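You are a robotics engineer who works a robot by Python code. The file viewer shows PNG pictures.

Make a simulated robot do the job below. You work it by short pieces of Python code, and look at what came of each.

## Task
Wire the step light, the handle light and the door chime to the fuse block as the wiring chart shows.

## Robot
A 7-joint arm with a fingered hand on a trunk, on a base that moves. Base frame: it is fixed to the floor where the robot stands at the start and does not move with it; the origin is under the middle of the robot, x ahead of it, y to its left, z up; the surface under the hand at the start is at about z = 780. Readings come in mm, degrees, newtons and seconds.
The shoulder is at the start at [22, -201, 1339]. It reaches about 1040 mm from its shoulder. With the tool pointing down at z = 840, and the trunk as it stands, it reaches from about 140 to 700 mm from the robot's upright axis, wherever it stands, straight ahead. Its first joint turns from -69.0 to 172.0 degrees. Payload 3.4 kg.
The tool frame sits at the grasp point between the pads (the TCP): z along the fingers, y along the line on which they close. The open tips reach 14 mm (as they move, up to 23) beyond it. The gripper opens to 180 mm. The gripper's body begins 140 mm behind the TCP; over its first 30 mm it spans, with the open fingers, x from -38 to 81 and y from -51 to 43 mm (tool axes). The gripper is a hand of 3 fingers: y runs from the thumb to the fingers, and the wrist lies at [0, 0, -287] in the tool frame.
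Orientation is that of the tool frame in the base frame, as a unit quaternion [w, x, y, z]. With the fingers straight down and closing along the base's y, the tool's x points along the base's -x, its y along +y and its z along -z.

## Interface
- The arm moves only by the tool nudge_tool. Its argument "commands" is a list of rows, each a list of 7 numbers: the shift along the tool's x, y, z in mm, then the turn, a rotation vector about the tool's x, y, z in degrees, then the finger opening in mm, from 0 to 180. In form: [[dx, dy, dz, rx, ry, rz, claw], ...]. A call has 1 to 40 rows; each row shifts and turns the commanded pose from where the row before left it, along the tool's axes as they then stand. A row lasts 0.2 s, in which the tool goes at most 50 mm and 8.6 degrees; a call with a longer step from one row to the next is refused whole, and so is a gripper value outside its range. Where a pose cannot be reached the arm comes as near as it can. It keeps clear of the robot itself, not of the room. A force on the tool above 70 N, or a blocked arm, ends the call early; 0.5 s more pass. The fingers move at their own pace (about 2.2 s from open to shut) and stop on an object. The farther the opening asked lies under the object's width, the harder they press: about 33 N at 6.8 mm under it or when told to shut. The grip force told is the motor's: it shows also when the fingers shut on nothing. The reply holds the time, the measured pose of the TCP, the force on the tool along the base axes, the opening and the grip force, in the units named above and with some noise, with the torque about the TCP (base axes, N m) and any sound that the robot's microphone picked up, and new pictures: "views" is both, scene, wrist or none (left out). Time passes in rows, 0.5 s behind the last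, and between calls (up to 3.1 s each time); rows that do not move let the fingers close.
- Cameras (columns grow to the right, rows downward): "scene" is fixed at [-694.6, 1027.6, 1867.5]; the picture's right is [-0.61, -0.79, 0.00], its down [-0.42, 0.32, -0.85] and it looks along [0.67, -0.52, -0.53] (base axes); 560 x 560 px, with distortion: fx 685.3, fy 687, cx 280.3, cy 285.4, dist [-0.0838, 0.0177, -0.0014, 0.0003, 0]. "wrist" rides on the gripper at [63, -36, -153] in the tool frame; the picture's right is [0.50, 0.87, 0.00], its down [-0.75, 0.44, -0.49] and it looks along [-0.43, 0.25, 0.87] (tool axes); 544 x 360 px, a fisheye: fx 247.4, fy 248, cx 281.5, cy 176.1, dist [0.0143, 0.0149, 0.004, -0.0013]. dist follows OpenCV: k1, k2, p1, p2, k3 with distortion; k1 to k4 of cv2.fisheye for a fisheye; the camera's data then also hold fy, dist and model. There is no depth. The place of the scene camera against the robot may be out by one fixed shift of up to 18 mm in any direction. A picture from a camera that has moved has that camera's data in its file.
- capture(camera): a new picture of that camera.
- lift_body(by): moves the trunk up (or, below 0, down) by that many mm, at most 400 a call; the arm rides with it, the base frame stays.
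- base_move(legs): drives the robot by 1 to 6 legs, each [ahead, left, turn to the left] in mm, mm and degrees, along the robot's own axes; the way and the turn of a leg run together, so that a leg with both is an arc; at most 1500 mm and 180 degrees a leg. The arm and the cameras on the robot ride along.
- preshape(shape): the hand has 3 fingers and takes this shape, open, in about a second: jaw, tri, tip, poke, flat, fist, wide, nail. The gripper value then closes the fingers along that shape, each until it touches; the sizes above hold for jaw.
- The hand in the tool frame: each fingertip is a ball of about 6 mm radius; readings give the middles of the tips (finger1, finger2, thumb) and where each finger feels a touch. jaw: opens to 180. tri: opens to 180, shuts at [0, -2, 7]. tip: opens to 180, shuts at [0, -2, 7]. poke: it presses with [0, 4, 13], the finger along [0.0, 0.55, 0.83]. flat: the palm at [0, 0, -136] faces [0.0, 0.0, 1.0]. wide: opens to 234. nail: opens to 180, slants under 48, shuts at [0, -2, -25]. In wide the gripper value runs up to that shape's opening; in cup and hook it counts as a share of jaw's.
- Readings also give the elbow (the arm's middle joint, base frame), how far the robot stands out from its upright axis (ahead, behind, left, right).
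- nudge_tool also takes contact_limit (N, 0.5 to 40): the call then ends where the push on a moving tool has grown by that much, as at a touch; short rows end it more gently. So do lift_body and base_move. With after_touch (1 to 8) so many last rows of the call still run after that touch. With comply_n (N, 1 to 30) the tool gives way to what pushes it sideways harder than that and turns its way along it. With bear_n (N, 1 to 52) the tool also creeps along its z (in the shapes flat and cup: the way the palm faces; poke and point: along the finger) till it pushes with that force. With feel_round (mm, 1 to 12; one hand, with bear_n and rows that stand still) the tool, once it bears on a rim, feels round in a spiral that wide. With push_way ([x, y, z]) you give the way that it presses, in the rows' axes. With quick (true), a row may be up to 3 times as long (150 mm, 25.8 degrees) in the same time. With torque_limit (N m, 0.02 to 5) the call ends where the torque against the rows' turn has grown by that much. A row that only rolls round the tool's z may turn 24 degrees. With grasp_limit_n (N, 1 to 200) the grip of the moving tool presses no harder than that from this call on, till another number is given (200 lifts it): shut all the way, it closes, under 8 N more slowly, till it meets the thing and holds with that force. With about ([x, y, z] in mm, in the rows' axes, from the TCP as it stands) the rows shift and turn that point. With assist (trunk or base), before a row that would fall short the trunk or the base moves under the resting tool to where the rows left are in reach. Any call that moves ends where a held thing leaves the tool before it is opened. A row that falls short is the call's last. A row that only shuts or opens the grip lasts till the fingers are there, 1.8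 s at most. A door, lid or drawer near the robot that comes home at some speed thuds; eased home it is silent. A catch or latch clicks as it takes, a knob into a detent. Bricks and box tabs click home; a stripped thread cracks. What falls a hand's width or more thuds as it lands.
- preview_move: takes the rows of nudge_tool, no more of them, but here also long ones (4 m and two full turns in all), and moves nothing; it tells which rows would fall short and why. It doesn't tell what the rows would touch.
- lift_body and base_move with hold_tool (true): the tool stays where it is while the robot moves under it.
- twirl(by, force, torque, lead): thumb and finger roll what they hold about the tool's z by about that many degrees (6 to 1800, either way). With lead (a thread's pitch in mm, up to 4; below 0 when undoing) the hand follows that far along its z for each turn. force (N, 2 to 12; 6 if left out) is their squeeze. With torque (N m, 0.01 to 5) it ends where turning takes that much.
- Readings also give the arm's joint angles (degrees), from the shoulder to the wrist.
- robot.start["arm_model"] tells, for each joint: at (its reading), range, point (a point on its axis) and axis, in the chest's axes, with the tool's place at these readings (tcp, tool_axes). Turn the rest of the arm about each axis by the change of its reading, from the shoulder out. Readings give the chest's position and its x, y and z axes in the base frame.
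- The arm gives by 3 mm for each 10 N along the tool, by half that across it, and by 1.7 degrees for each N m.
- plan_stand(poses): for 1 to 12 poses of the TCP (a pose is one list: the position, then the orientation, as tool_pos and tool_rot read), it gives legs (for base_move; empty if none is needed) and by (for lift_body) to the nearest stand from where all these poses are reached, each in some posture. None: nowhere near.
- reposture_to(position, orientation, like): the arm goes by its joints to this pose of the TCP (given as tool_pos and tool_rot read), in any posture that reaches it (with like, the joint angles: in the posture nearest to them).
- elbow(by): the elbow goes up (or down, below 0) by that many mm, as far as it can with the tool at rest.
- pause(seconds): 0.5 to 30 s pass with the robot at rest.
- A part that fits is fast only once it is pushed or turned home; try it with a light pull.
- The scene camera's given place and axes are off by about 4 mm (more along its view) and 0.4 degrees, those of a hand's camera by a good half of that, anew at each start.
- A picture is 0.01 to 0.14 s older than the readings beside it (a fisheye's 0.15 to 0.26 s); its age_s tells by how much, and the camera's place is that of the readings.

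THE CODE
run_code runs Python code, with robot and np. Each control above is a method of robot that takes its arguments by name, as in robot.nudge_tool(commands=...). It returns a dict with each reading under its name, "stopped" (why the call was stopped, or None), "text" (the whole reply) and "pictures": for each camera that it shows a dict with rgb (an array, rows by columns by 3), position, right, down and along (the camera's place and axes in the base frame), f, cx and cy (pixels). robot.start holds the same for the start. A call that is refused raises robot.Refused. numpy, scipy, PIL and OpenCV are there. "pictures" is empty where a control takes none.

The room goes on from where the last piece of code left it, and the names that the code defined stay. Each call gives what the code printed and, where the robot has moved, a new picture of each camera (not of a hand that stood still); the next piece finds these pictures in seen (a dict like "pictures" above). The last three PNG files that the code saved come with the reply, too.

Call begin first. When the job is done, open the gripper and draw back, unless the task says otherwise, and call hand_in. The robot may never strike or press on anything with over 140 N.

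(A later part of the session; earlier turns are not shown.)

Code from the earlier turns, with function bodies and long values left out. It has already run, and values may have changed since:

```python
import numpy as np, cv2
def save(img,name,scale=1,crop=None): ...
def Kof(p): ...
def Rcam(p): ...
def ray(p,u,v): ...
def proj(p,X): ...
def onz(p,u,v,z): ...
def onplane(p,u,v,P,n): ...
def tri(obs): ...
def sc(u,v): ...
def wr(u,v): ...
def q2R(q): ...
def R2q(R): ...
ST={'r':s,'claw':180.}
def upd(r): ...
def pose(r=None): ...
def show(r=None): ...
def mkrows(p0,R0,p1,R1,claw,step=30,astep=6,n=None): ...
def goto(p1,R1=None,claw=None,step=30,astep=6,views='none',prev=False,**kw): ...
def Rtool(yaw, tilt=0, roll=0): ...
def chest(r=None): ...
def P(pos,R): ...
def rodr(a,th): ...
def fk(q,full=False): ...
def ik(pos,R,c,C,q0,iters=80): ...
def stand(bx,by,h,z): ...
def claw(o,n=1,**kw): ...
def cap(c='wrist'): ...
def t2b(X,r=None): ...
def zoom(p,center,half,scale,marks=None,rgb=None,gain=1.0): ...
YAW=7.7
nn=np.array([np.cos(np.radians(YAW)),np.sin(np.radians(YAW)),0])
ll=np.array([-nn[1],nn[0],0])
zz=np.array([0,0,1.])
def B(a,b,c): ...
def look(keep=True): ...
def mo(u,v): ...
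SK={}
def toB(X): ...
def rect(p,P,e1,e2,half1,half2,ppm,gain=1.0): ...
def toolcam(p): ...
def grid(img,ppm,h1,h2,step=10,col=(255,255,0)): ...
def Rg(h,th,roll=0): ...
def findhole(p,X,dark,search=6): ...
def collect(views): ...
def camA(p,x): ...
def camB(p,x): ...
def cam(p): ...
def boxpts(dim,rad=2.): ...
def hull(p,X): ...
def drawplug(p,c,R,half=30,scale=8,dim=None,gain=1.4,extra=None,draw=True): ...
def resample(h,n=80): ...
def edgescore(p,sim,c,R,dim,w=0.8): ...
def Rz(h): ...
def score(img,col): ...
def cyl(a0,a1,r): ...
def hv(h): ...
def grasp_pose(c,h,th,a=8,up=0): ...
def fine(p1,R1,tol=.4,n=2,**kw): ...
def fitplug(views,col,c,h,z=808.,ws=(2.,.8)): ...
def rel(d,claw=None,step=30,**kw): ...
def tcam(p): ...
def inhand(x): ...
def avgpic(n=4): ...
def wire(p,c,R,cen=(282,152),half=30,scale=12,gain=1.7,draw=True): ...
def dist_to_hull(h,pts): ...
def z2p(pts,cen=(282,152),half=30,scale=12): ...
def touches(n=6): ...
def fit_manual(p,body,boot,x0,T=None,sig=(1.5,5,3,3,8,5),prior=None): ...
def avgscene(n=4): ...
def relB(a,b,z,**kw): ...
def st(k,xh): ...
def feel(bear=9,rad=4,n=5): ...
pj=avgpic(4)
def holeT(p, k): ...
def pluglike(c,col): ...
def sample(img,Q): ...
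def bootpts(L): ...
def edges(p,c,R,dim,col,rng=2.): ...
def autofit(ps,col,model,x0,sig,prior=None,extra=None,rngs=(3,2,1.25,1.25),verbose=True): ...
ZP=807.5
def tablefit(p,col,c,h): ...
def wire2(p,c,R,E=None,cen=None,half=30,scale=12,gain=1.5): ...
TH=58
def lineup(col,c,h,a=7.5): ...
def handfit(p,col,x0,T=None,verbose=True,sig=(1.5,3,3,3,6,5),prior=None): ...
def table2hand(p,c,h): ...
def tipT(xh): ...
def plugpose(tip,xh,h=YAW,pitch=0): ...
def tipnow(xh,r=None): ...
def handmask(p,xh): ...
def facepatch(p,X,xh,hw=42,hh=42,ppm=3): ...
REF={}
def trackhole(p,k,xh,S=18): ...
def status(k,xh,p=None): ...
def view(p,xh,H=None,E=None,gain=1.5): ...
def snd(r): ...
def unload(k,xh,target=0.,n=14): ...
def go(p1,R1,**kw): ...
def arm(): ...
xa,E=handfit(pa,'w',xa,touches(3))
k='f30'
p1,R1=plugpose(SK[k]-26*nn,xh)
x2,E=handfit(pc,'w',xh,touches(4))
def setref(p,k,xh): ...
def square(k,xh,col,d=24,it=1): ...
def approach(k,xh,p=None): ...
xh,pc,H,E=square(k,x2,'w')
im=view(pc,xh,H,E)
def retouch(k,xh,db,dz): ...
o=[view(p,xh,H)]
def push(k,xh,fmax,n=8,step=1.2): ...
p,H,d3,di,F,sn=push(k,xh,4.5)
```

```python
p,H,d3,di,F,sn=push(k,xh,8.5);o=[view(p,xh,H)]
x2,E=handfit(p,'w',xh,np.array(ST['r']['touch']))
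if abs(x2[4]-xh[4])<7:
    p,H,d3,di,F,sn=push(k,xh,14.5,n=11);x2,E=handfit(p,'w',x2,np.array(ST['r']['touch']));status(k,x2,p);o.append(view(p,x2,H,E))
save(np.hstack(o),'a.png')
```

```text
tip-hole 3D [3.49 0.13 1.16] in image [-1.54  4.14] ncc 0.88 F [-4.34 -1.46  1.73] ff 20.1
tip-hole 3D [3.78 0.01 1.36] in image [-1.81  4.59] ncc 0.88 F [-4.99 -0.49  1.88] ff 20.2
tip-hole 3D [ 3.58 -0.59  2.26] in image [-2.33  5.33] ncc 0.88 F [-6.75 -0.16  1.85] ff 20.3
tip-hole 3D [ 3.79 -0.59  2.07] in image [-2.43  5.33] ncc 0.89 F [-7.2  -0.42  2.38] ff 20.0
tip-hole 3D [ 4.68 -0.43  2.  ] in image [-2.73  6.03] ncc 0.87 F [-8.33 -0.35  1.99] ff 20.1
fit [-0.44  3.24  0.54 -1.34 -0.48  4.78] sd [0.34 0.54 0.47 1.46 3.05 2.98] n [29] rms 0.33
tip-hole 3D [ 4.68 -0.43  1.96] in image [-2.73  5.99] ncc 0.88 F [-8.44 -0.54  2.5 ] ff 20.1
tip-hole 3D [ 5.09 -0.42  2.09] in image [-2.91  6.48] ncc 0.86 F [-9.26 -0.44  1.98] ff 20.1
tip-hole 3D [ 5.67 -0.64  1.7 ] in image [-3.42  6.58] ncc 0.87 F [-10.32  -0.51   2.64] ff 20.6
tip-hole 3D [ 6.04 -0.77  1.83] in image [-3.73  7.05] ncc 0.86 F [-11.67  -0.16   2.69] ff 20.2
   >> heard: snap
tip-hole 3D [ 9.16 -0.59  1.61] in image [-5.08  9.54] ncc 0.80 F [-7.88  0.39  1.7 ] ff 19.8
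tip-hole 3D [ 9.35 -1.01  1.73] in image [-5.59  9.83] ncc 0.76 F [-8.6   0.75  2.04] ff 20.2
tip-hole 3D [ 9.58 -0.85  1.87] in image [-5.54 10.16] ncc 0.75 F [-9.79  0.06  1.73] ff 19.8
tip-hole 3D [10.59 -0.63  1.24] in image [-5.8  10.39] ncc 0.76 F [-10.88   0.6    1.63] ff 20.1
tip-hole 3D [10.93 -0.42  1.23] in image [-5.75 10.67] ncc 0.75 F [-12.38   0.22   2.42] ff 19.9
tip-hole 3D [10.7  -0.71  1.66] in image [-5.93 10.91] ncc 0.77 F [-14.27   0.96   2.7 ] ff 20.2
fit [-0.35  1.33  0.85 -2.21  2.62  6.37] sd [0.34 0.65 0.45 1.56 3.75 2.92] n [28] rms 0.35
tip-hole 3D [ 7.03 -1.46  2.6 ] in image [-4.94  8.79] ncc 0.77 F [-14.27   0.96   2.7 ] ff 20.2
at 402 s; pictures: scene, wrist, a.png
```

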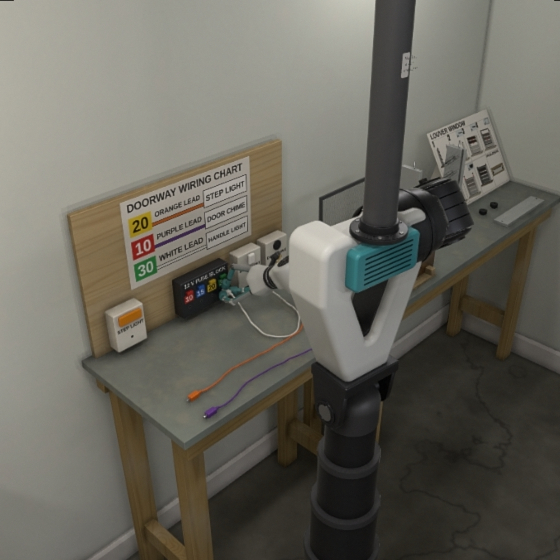

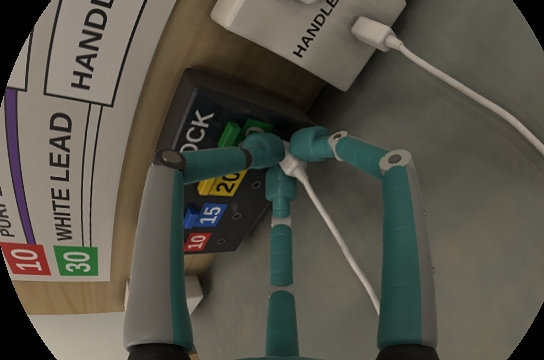

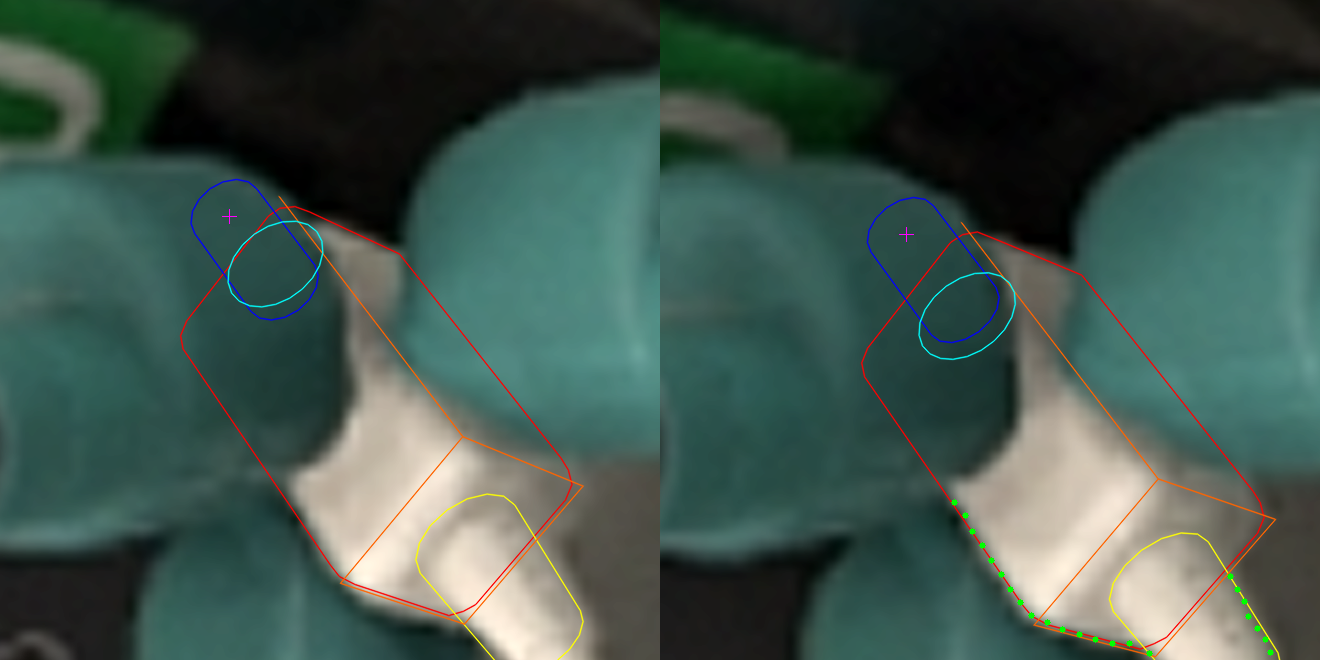

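```python
def finish(k,xh,op=24):
    p,H,d3,di,F=unload(k,xh,3.)
    relB(1.8,0,0);status(k,xh)
    r=claw(op,2);snd(r);p=look(False);show();im=view(p,xh,trackhole(p,k,xh)[0])
    r=relB(-10,0,8,step=3);snd(r);relB(-8,0,16,claw=30,step=6);relB(-35,0,25,claw=50,step=15)
    p=look();return [im,zoom(p,proj(cam(p),SK[k]-15*nn)[0],55,6,gain=1.6)]
o=finish(k,x2,22);save(np.hstack(o),'a.png')
```

```text
tip-hole 3D [ 7.03 -1.48  2.64] in image [-4.96  8.83] ncc 0.73 F [-14.36   0.84   2.44] ff 19.8
tip-hole 3D [ 6.76 -1.34  2.86] in image [-4.69  8.81] ncc 0.79 F [-10.32   0.49   0.5 ] ff 20.2
tip-hole 3D [ 5.45 -1.64  3.31] in image [-4.31  8.09] ncc 0.76 F [-4.18  0.16 -0.5 ] ff 20.1
tip-hole 3D [ 6.46 -1.15  2.5 ] in image [-4.32  8.13] ncc 0.76 F [-0.01  1.97 -2.11] ff 20.0
tip-hole 3D [ 6.17 -1.16  2.78] in image [-4.17  8.15] ncc 0.78 F [ 2.    1.38 -1.74] ff 19.8
tip-hole 3D [ 5.2  -1.55  3.  ] in image [-4.06  7.53] ncc 0.80 F [ 3.46  0.98 -0.84] ff 20.2
tip-hole 3D [ 5.48 -1.59  2.82] in image [-4.24  7.59] ncc 0.79 F [ 0.43  1.02 -0.07] ff 20.0
t 414.5 pos [665.8, 154.3, 854.7] rot [-0.372, 0.662, -0.569, 0.316] F [0.2, -0.5, -0.3] T [-0.01, 0.03, -0.04] open 20.2 ff 0.0 stopped None J [51.3, 49.3, -97.0, 92.9, -21.1, -38.7, -74.8]
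   mean force [-0.18, -0.15, 0.32]
   touch [[6.0, 7.4, 5.1], None, None]
at 420 s; pictures: scene, wrist, a.png
```

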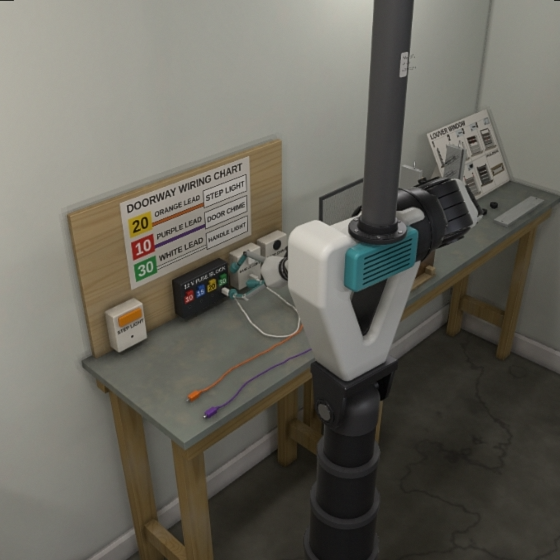

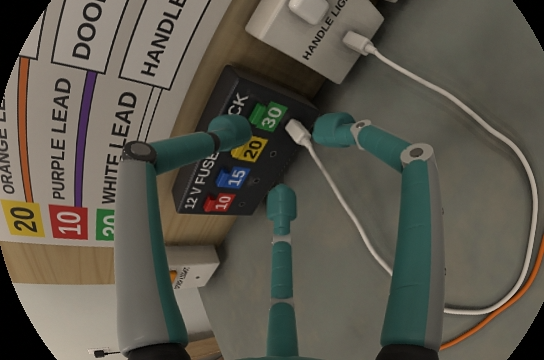

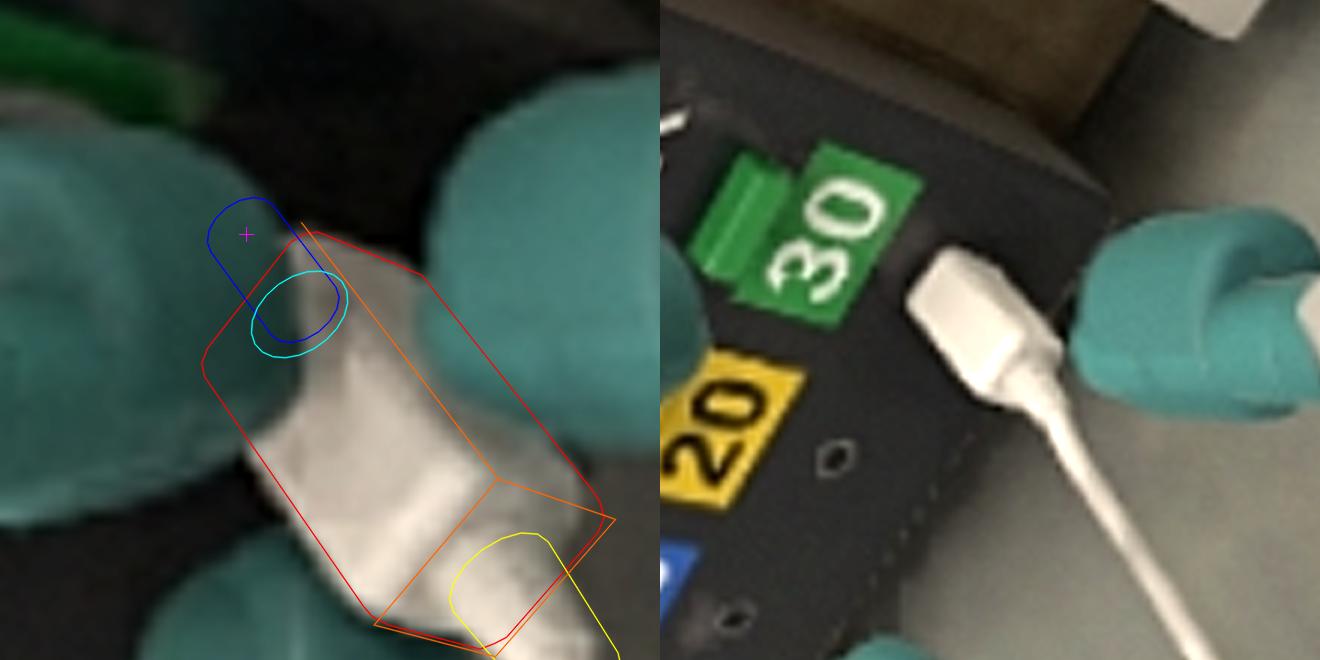

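```python
go(B(-170,170,120),Rg(YAW,25),claw=150,step=20);p=look();show();arm()
def topview(p,z=805):
    im=rect(cam(p),B(-180,170,z-845),-ll,-nn,400,240,1.7,gain=1.4);return grid(im,1.7,400,240,50)
save(topview(p),'a.png')
```

```text
t 422.0 pos [513.0, 200.4, 963.7] rot [-0.16, 0.736, -0.642, 0.144] F [-0.1, 0.2, -0.2] T [0.01, -0.04, 0.0] open 150.3 ff 0.1 stopped None J [77.1, 53.2, -100.6, 130.3, 44.8, -73.4, -101.8]
   mean force [-0.33, 0.05, 0.12]
elbow,mid,wrist,forearm end (a,b,z): [(-486, -128, 1275), (-424, -33, 1243), (-293, 179, 1225), (-352, 192, 1198)]
at 422 s; pictures: scene, wrist, a.png
```

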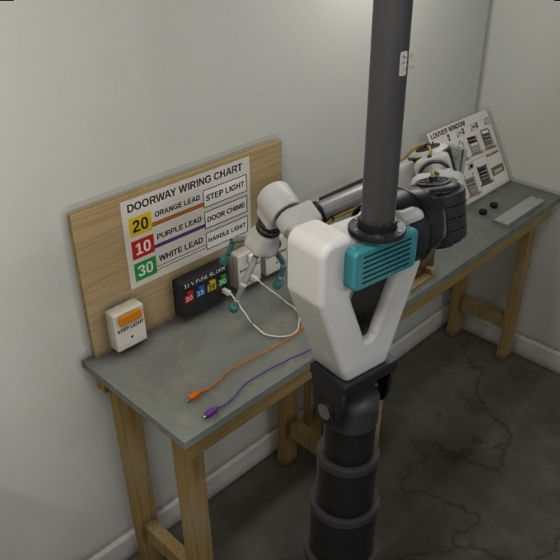

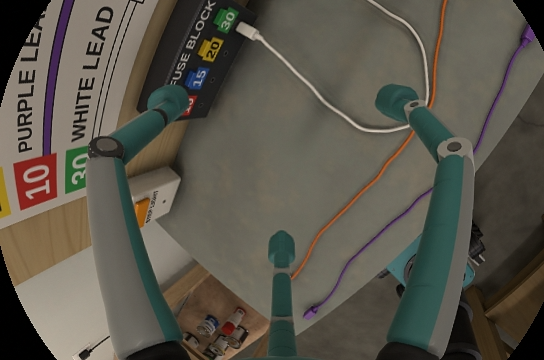

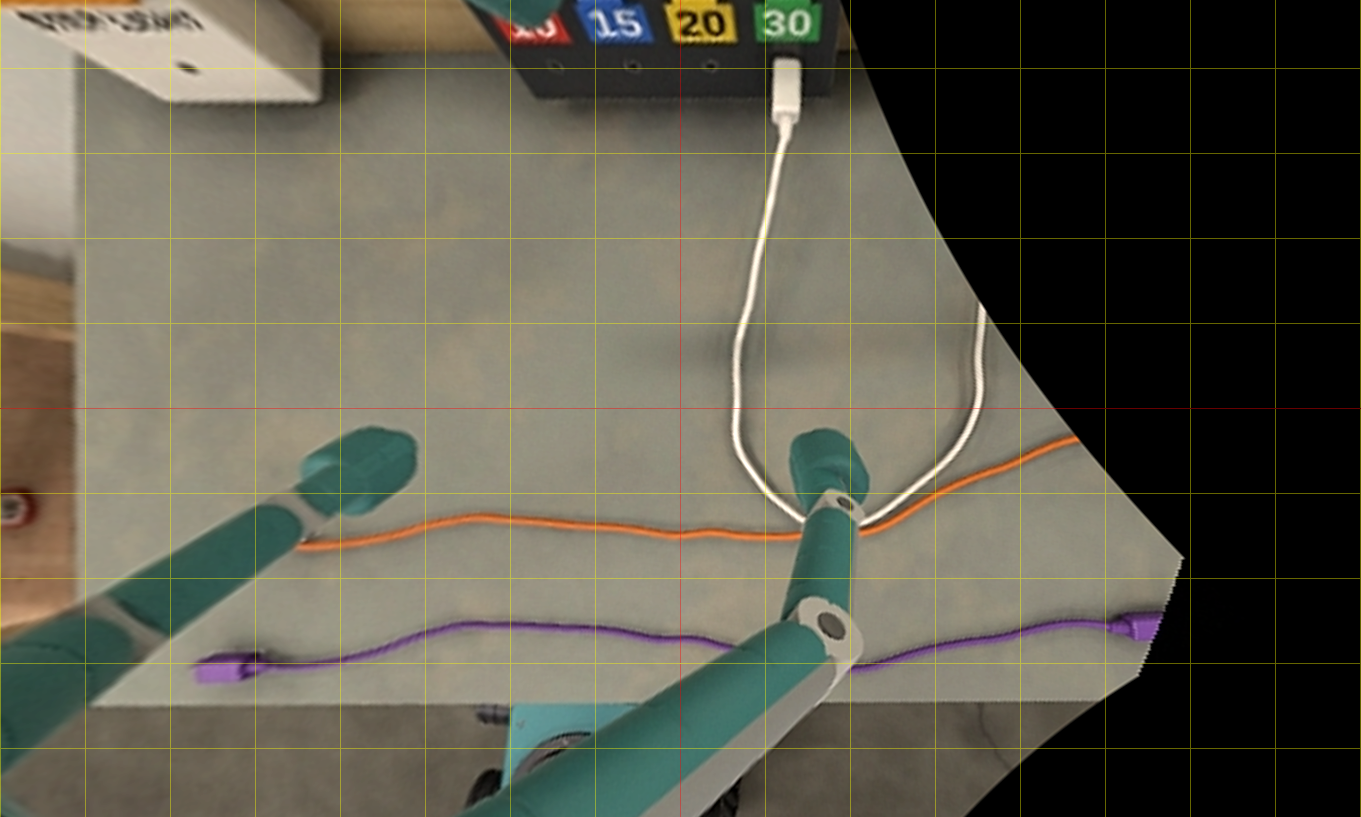

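```python
oR=np.array([528,-79,ZP]);c0=onz(cam(pj),503,104,ZP);oR,hO,E=tablefit(pj,'o',c0,-75);print(oR,hO,toB(oR))
go(B(-190,40,90),Rg(-30,45),claw=60,step=20);show();arm()
p1,R1=grasp_pose(oR,hO,TH,up=30);r=go(p1,R1,claw=60,step=15,astep=4);show();arm()
p=look();oR,hO,E=tablefit(p,'o',oR,hO);print(oR,hO);save(wire2(cam(p),oR,Rz(hO),E),'a.png')
```

```text
fit [528.19 -80.63 -74.96] sd [0.05 0.08 0.25] n [82] rms 0.4
[528.19 -80.63 807.5 ] -74.96161884971688 [-192.26 -109.86  -37.5 ]
t 424.2 pos [511.0, 67.5, 935.1] rot [0.193, -0.461, 0.801, -0.33] F [-0.6, 0.3, 0.2] T [0.02, -0.01, -0.02] open 59.9 ff 0.0 stopped None J [63.5, 56.5, -104.8, 129.1, 11.9, -91.4, -63.1]
   joints allow a turn about the tool's z of [320.0, -130.0]
elbow,mid,wrist,forearm end (a,b,z): [(-526, -139, 1224), (-471, -49, 1172), (-352, 168, 1140), (-403, 170, 1098)]
t 427.3 pos [526.3, -71.6, 848.1] rot [0.064, -0.114, 0.867, -0.481] F [0.3, 0.2, -0.6] T [0.02, -0.03, 0.01] open 59.9 ff 0.0 stopped None J [55.0, 41.6, -99.3, 93.6, 21.2, -107.2, -38.1]
   joints allow a turn about the tool's z of [270.0, -150.0]
elbow,mid,wrist,forearm end (a,b,z): [(-476, -72, 1154), (-402, -13, 1084), (-226, 145, 1002), (-281, 160, 968)]
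fit [527.61 -78.96 -73.66] sd [0.08 0.12 0.36] n [77] rms 0.23
[527.61 -78.96 807.5 ] -73.65986567186575
at 428 s; pictures: scene, wrist, a.png
```

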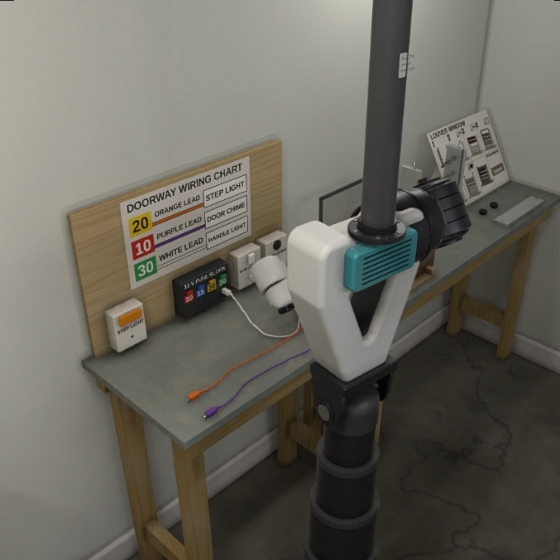

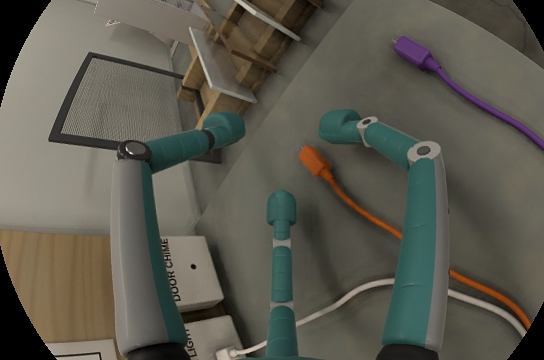

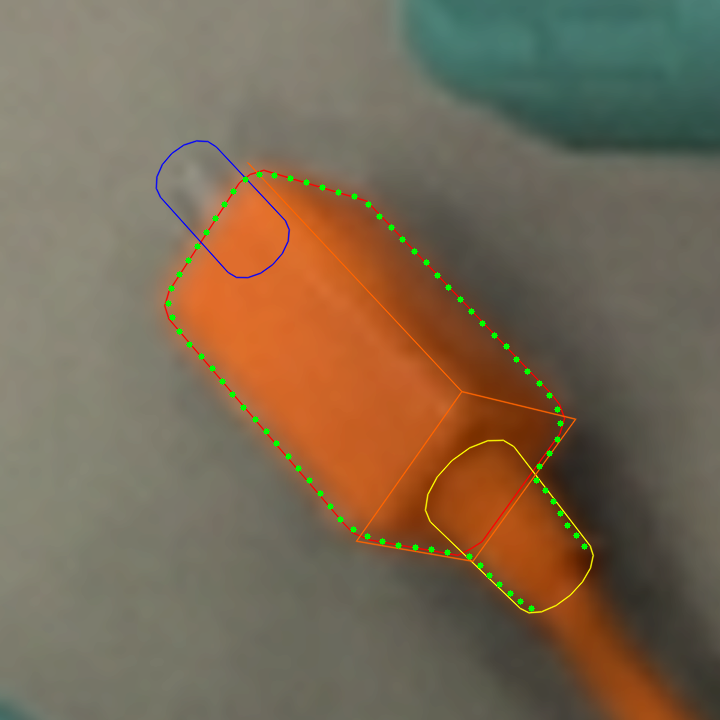

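```python
def take(col,c,h,a=8.5):
    p1,R1=grasp_pose(c,h,TH,a=a,up=14);goto(p1,R1,claw=26,step=6,astep=3);claw(26,2)
    r=rel([0,0,-18],step=1,contact_limit=2.5);p=look(False);show()
    c,h,E=tablefit(p,col,c,h);xr=table2hand(p,c,h);print('before closing',xr,'tips',(t2b(p['tips'])-c)@Rz(h))
    o=[view(p,xr,None,E)]
    if abs(xr[0])>2.5 or abs(xr[3])>8 or abs(xr[2])>4: print('off');return None,o
    rel([0,0,-1.8],claw=19);claw(19,1);rel([0,0,-1.7],claw=19);claw(13,2,grasp_limit_n=20);claw(6,2)
    p=avgpic(2);show();T=touches(3)
    x_t,E=handfit(p,col,xr+[-.5,2.3,2,-2,0,0],T,sig=(1.5,3,3,3,2,2));o.append(view(p,x_t,None,E))
    rel([0,0,30],step=5)
    p=avgpic(3);T=touches(4);xh,E=handfit(p,col,x_t,T);c,R=inhand(xh);print('touch in plug frame',(T-c)@R,ST['r']['finger_force']);o.append(view(p,xh,None,E))
    return xh,o
xh,o=take('o',oR,hO)
save(np.hstack(o),'a.png',.75)
```

```text
STOPPED stopped in row 16: the force on the tool changed by as much as was asked; the commanded pose now lies on the row's line, as far along as the tool got
t 433.5 pos [525.5, -71.6, 820.3] rot [0.07, -0.12, 0.865, -0.482] F [0.6, 0.0, 1.9] T [0.04, 0.05, -0.02] open 24.5 ff 0.0 stopped None J [52.9, 39.9, -100.4, 89.6, 19.5, -104.2, -37.0]
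   mean force [-0.21, 0.33, 2.58]
   touch [[23.2, 18.7, 7.2], [-24.2, 18.0, 7.7], None]
fit [527.16 -79.54 -74.06] sd [0.08 0.12 0.35] n [75] rms 0.28
before closing [-0.66  5.58 -2.59 -0.03 -0.3  -0.31] tips [[ -7.22 -15.25   0.78]
 [ -6.04  17.46   0.81]
 [  7.79   0.83  25.56]]
t 438.0 pos [522.7, -72.4, 815.5] rot [0.07, -0.121, 0.865, -0.482] F [-0.5, -0.3, 0.7] T [0.02, -0.01, -0.01] open 17.3 ff 20.3 stopped None J [52.7, 39.6, -100.5, 89.0, 19.3, -103.8, -36.8]
   mean force [-0.23, 0.15, 0.34]
   touch [[6.5, 4.8, 5.0], [-6.9, 3.6, 5.2], [-0.5, -1.7, 4.4]]
fit [-0.25  6.15  1.79  0.71  0.12  0.35] sd [0.25 0.42 0.45 0.68 1.51 1.62] n [33] rms 0.39
fit [-0.13  5.82  1.41  0.14  2.53  5.11] sd [0.24 0.42 0.46 0.83 2.42 2.06] n [35] rms 0.32
touch in plug frame [[-6.36 -6.82  3.03]
 [-6.3   7.21  1.9 ]
 [-1.81  0.79  7.18]] 20.2
at 445 s; pictures: scene, wrist, a.png
```

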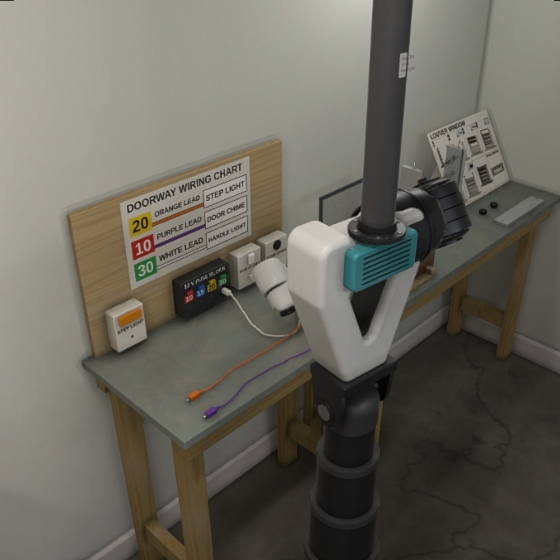

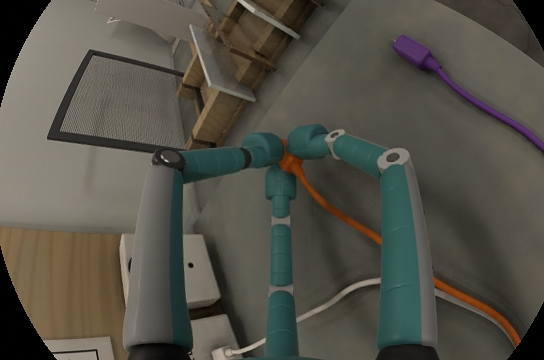

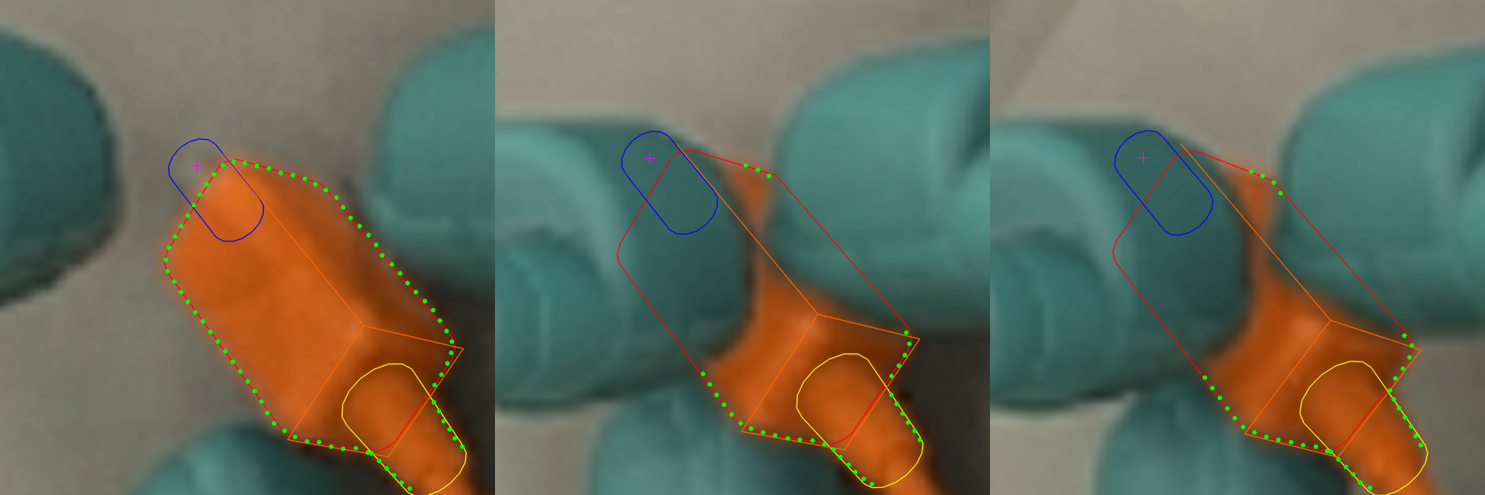

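```python
k='f20'
go(B(-185,-95,50),Rg(-65,TH),step=10,astep=3)
go(B(-125,50,62),Rg(-35,TH),step=10,astep=3);show()
go(B(-85,150,45),Rg(0,TH),step=10,astep=3);show();arm()
p1,R1=plugpose(SK[k]-40*nn+10*zz,xh);go(p1,R1,step=6,astep=3)
xh,pc,H,E=square(k,xh,'o',d=26,it=2);print(xh,toB(H)-toB(SK[k]));show()
save(np.hstack([view(pc,xh,H,E),zoom(pc,(275,140),66,5,gain=2,marks=proj(cam(pc),H))]),'a.png')
save(np.clip(REF[k][0]*150+128,0,255).astype(np.uint8),'b.png',2)
```

```text
t 450.5 pos [574.8, 86.5, 907.0] rot [0.224, -0.404, 0.776, -0.429] F [-0.3, -0.9, 0.0] T [-0.01, 0.02, 0.03] open 14.7 ff 19.8 stopped None J [61.7, 42.5, -109.0, 111.3, 3.0, -96.7, -55.1]
   touch [[6.3, 5.5, 5.5], [-6.9, 4.7, 4.4], [0.3, -1.7, 5.7]]
   joints allow a turn about the tool's z of [300.0, -140.0]
t 453.4 pos [598.7, 193.4, 889.7] rot [-0.343, 0.62, -0.616, 0.344] F [-1.0, 0.3, 0.4] T [0.0, -0.02, -0.03] open 14.7 ff 19.9 stopped None J [65.6, 46.2, -117.7, 110.0, -14.1, -65.6, -65.2]
   touch [[7.1, 4.4, 4.9], [-7.3, 4.7, 4.9], [0.2, -1.0, 6.2]]
   joints allow a turn about the tool's z of [340.0, -130.0]
elbow,mid,wrist,forearm end (a,b,z): [(-474, -98, 1204), (-424, -26, 1125), (-327, 189, 1043), (-362, 165, 992)]
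fit [-0.16  5.95  0.67 -1.2   1.24  4.18] sd [0.27 0.53 0.48 0.77 2.71 2.77] n [32] rms 0.31
fit [-0.26  5.67  0.77 -1.    0.25  4.23] sd [0.28 0.54 0.47 0.81 2.91 2.85] n [32] rms 0.31
[-0.22  5.75  0.82 -0.9   0.76  4.33] [ 0.   -0.49  0.09]
t 463.7 pos [624.2, 190.6, 852.9] rot [-0.359, 0.667, -0.575, 0.308] F [0.0, -0.3, -0.3] T [-0.01, -0.03, -0.03] open 14.6 ff 20.3 stopped None J [64.9, 46.8, -117.8, 100.5, -19.0, -49.3, -64.6]
   mean force [0.38, -0.16, -0.42]
   touch [[7.8, 4.7, 5.2], [-7.0, 4.7, 4.3], [-0.1, -0.7, 6.3]]
at 464 s; pictures: scene, wrist, a.png, b.png
```

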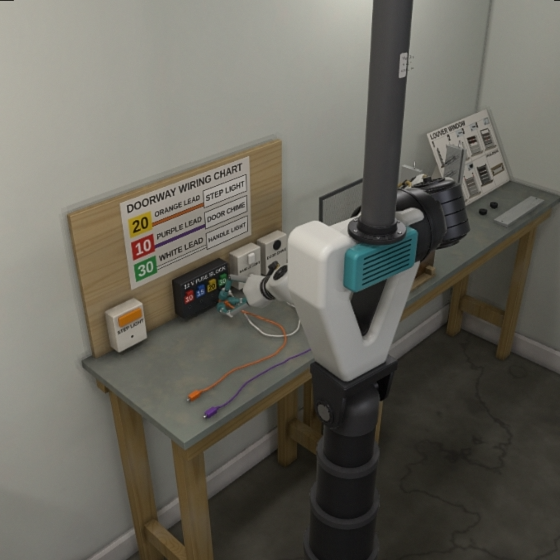

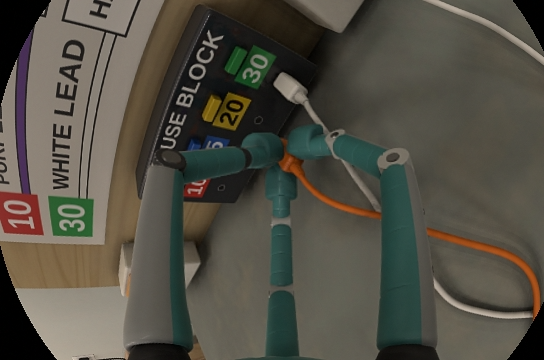

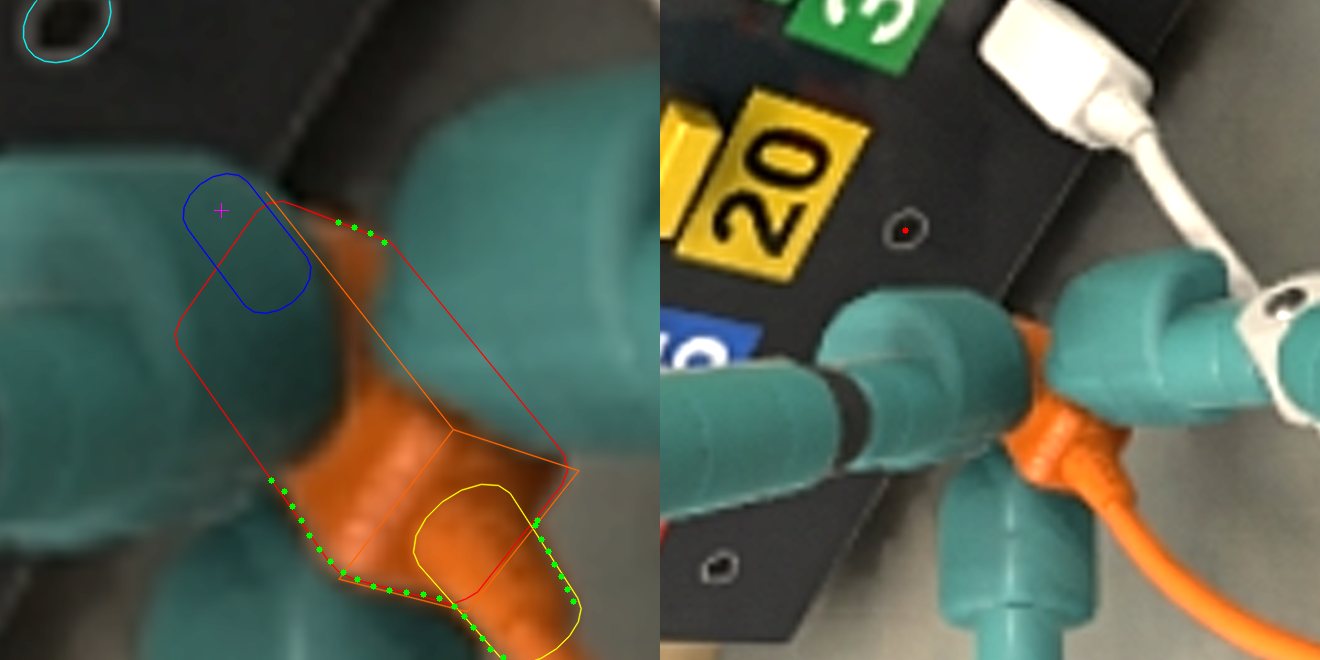

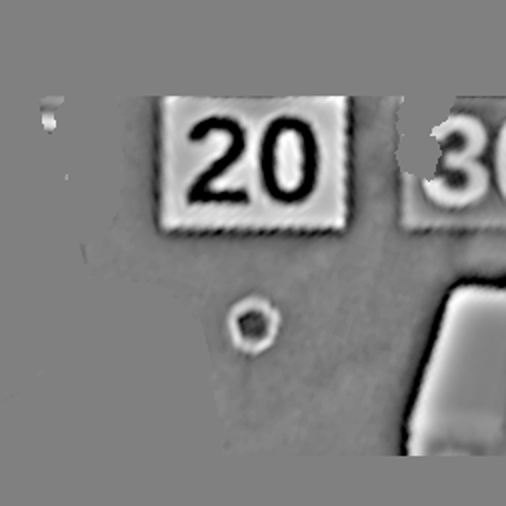

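```python
g,m=REF[k];m=m.copy();m[125:,180:]=False;REF[k]=(g*m,m)
def approach(k,xh,p=None,bias=(-.4,1.0)):
    p,H,d3,di,F=status(k,xh,p);bias=np.r_[0,bias];d3=d3-bias
    relB(-4-d3[0],-d3[1],-d3[2],step=4);p,H,d3,di,F=status(k,xh);o=[view(p,xh,H)];d3=d3-bias
    for i in range(2):
        if np.hypot(d3[1],d3[2])>.7: relB(0,-d3[1]*.8,-d3[2]*.8);p,H,d3,di,F=status(k,xh);d3=d3-bias
    r=relB(10,0,0,step=.5,contact_limit=2.5);p,H,d3,di,F=status(k,xh);o.append(view(p,xh,H))
    return o
o=approach(k,xh,pc);save(np.hstack(o),'a.png')
```

```text
tip-hole 3D [-25.74   0.19  -1.03] in image [ 12.57 -24.4 ] ncc 0.99 F [ 0.36 -0.21 -0.42] ff 20.3
tip-hole 3D [-4.4  -1.42  1.76] in image [ 0.68 -2.23] ncc 0.95 F [-0.28 -0.81 -0.4 ] ff 19.1
tip-hole 3D [-3.81 -0.12  0.76] in image [ 1.71 -2.7 ] ncc 0.96 F [-0.22 -0.2   0.05] ff 19.9
STOPPED stopped in row 11: the force on the tool changed by as much as was asked; the commanded pose now lies on the row's line, as far along as the tool got
tip-hole 3D [-0.4  -0.47  1.32] in image [-0.28  0.96] ncc 0.95 F [-0.71 -0.63  0.86] ff 20.2
at 470 s; pictures: scene, wrist, a.png
```

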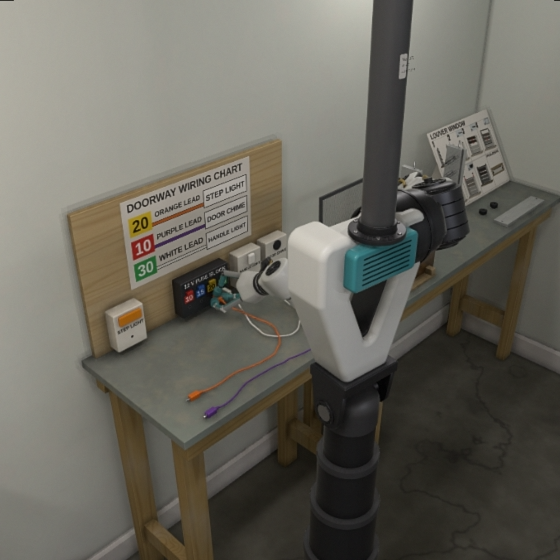

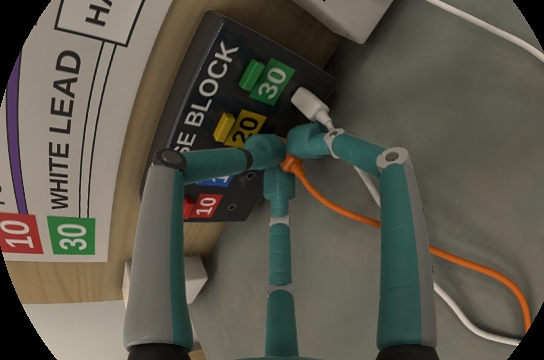

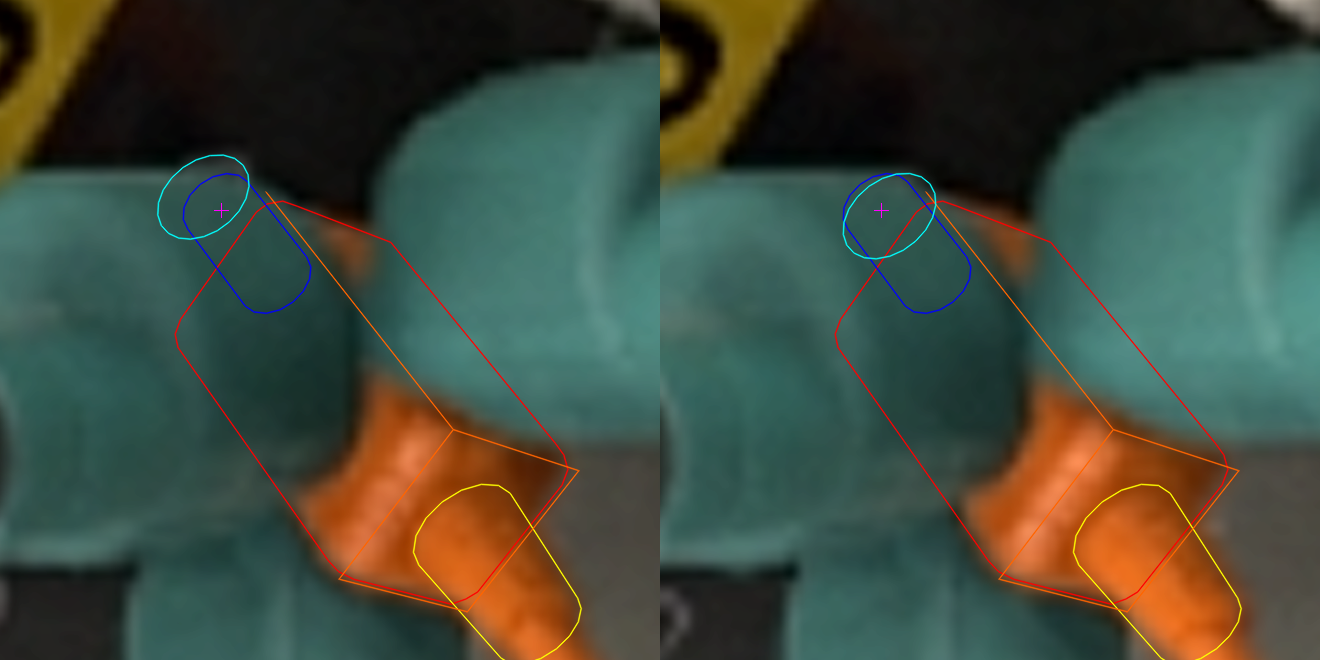

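```python
p=avgpic(3);x2,E=handfit(p,'o',xh,touches(3));p,H,d3,di,F=status(k,x2,p);o=[view(p,x2,H,E)];print(ST['r']['touch'],ST['r']['fingertips'])
xh=x2
relB(0,-.6,.8);p,H,d3,di,F,sn=push(k,xh,4.);x2,E=handfit(p,'o',xh,np.array(ST['r']['touch']));status(k,x2,p);o.append(view(p,x2,H,E));save(np.hstack(o),'a.png')
```

```text
fit [-0.51  6.19  0.97 -2.96  4.2   3.41] sd [0.26 0.47 0.48 0.89 3.13 2.99] n [31] rms 0.45
tip-hole 3D [-0.72 -1.44  3.07] in image [-1.1   2.44] ncc 0.96 F [-0.72 -1.2   0.88] ff 20.3
[[7.1, 2.9, 6.1], [-7.2, 4.4, 6.4], [0.0, -1.0, 4.7]] [[10.3, 2.9, 4.8], [-9.7, 4.4, 6.6], [-0.5, -3.6, 3.0]]
tip-hole 3D [-0.67 -1.77  3.53] in image [-1.46  2.93] ncc 0.95 F [-0.41 -0.86  0.54] ff 20.0
tip-hole 3D [ 0.97 -1.76  2.94] in image [-2.21  3.8 ] ncc 0.95 F [-2.5  -0.37  0.8 ] ff 19.6
tip-hole 3D [ 1.6  -1.47  2.75] in image [-2.22  4.18] ncc 0.95 F [-3.56 -0.22  0.94] ff 20.0
tip-hole 3D [ 2.07 -1.27  3.06] in image [-2.23  4.9 ] ncc 0.95 F [-4.59 -1.17  0.72] ff 19.9
fit [-0.25  6.32  0.12 -2.94  3.2   2.42] sd [0.25 0.41 0.47 0.87 2.42 2.39] n [33] rms 0.28
tip-hole 3D [ 2.19 -0.96  1.84] in image [-1.99  3.81] ncc 0.95 F [-4.59 -1.17  0.72] ff 19.9
at 478 s; pictures: scene, wrist, a.png
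```

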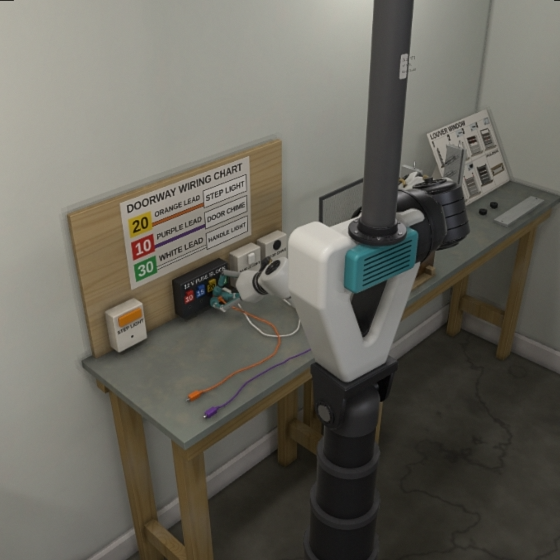

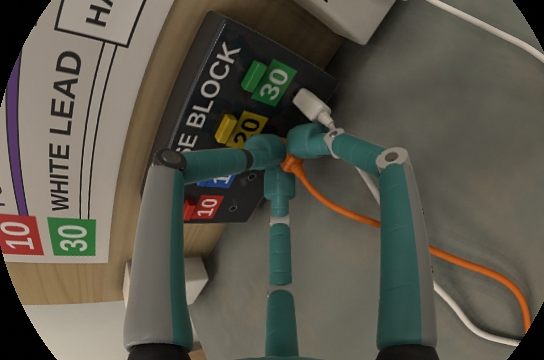

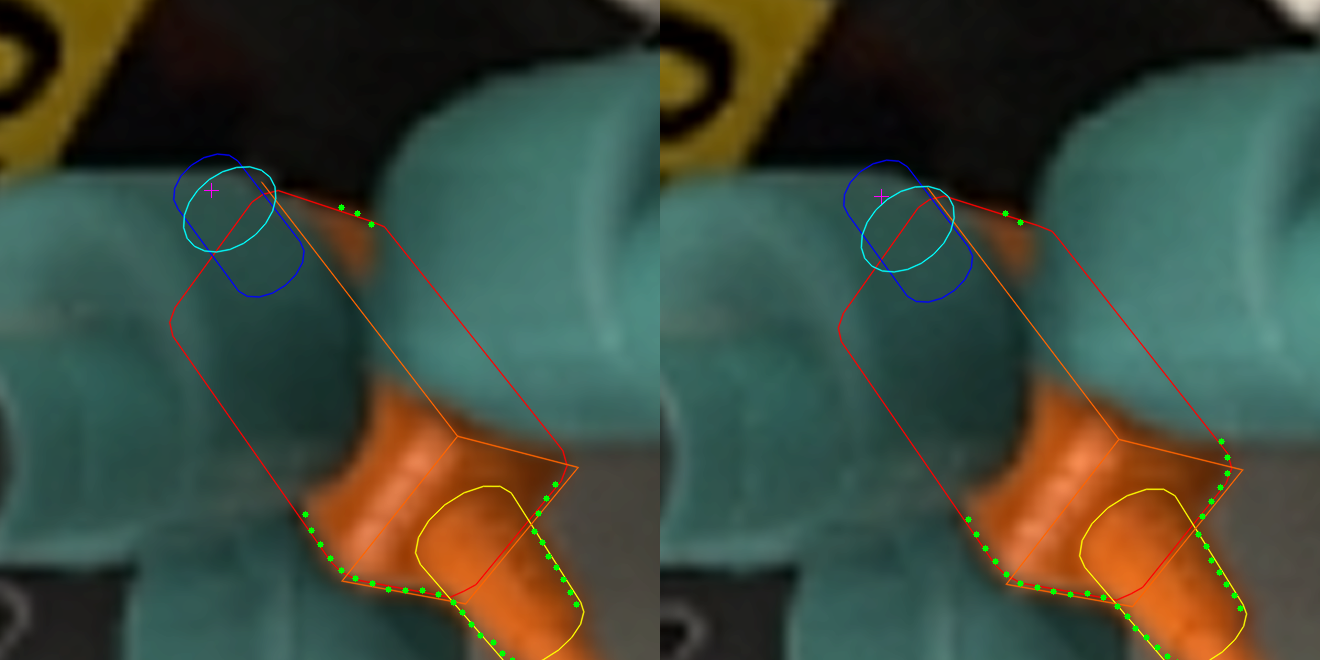

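```python
xh=x2
def drive(k,xh,col):
    p,H,d3,di,F,sn=push(k,xh,7.5);x2,E=handfit(p,col,xh,np.array(ST['r']['touch']));o=[view(p,x2,H,E)]
    if abs(x2[4]-xh[4])<7:
        p,H,d3,di,F,sn=push(k,xh,14.,n=13);x2,E=handfit(p,col,x2,np.array(ST['r']['touch']));status(k,x2,p);o.append(view(p,x2,H,E))
    return x2,o
x2,o=drive(k,xh,'o');save(np.hstack(o),'a.png')
```

```text
tip-hole 3D [ 2.19 -0.95  1.77] in image [-1.98  3.74] ncc 0.95 F [-4.78 -1.33  0.95] ff 20.1
tip-hole 3D [ 2.98 -1.09  1.56] in image [-2.49  4.25] ncc 0.95 F [-5.45 -0.78  1.19] ff 20.4
tip-hole 3D [ 3.14 -1.34  1.63] in image [-2.84  4.48] ncc 0.96 F [-6.66 -0.56  1.88] ff 20.2
tip-hole 3D [ 3.95 -1.21  1.84] in image [-3.1   5.42] ncc 0.95 F [-6.73 -0.2   1.48] ff 20.2
tip-hole 3D [ 4.38 -1.01  1.64] in image [-3.1   5.61] ncc 0.96 F [-8.18 -0.7   1.78] ff 20.3
fit [-0.36  5.51  0.17 -2.55  2.77  3.03] sd [0.28 0.5  0.48 0.9  3.12 3.04] n [30] rms 0.3
tip-hole 3D [ 4.38 -0.99  1.64] in image [-3.08  5.62] ncc 0.96 F [-8.03 -0.44  1.79] ff 20.1
tip-hole 3D [ 5.36 -1.08  1.25] in image [-3.63  6.11] ncc 0.95 F [-9.84 -0.27  2.44] ff 19.9
tip-hole 3D [ 5.13 -1.2   1.66] in image [-3.65  6.31] ncc 0.95 F [-11.38  -1.     2.61] ff 20.0
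tip-hole 3D [ 7.53 -1.46  1.75] in image [-5.05  8.58] ncc 0.95 F [-9.56 -0.48  2.4 ] ff 20.6
   >> heard: snap
tip-hole 3D [ 8.7  -1.46  1.8 ] in image [-5.6   9.69] ncc 0.94 F [-8.81  0.25  1.87] ff 19.9
tip-hole 3D [ 8.79 -1.61  2.26] in image [-5.81 10.27] ncc 0.95 F [-9.9   0.03  1.39] ff 20.3
tip-hole 3D [ 9.09 -1.58  2.16] in image [-5.92 10.46] ncc 0.94 F [-11.51   0.8    1.83] ff 19.9
tip-hole 3D [10.87 -0.76  0.72] in image [-5.96 10.62] ncc 0.95 F [-12.9    0.04   2.54] ff 19.9
tip-hole 3D [11.16 -0.75  0.9 ] in image [-6.09 11.1 ] ncc 0.94 F [-15.23   0.23   2.63] ff 19.7
fit [-0.39  4.31  0.27 -2.31  5.76  4.13] sd [0.29 0.47 0.47 1.06 3.41 2.99] n [28] rms 0.34
tip-hole 3D [ 9.12 -0.78  2.1 ] in image [-5.21 10.48] ncc 0.94 F [-15.23   0.23   2.63] ff 19.7
at 494 s; pictures: scene, wrist, a.png
```

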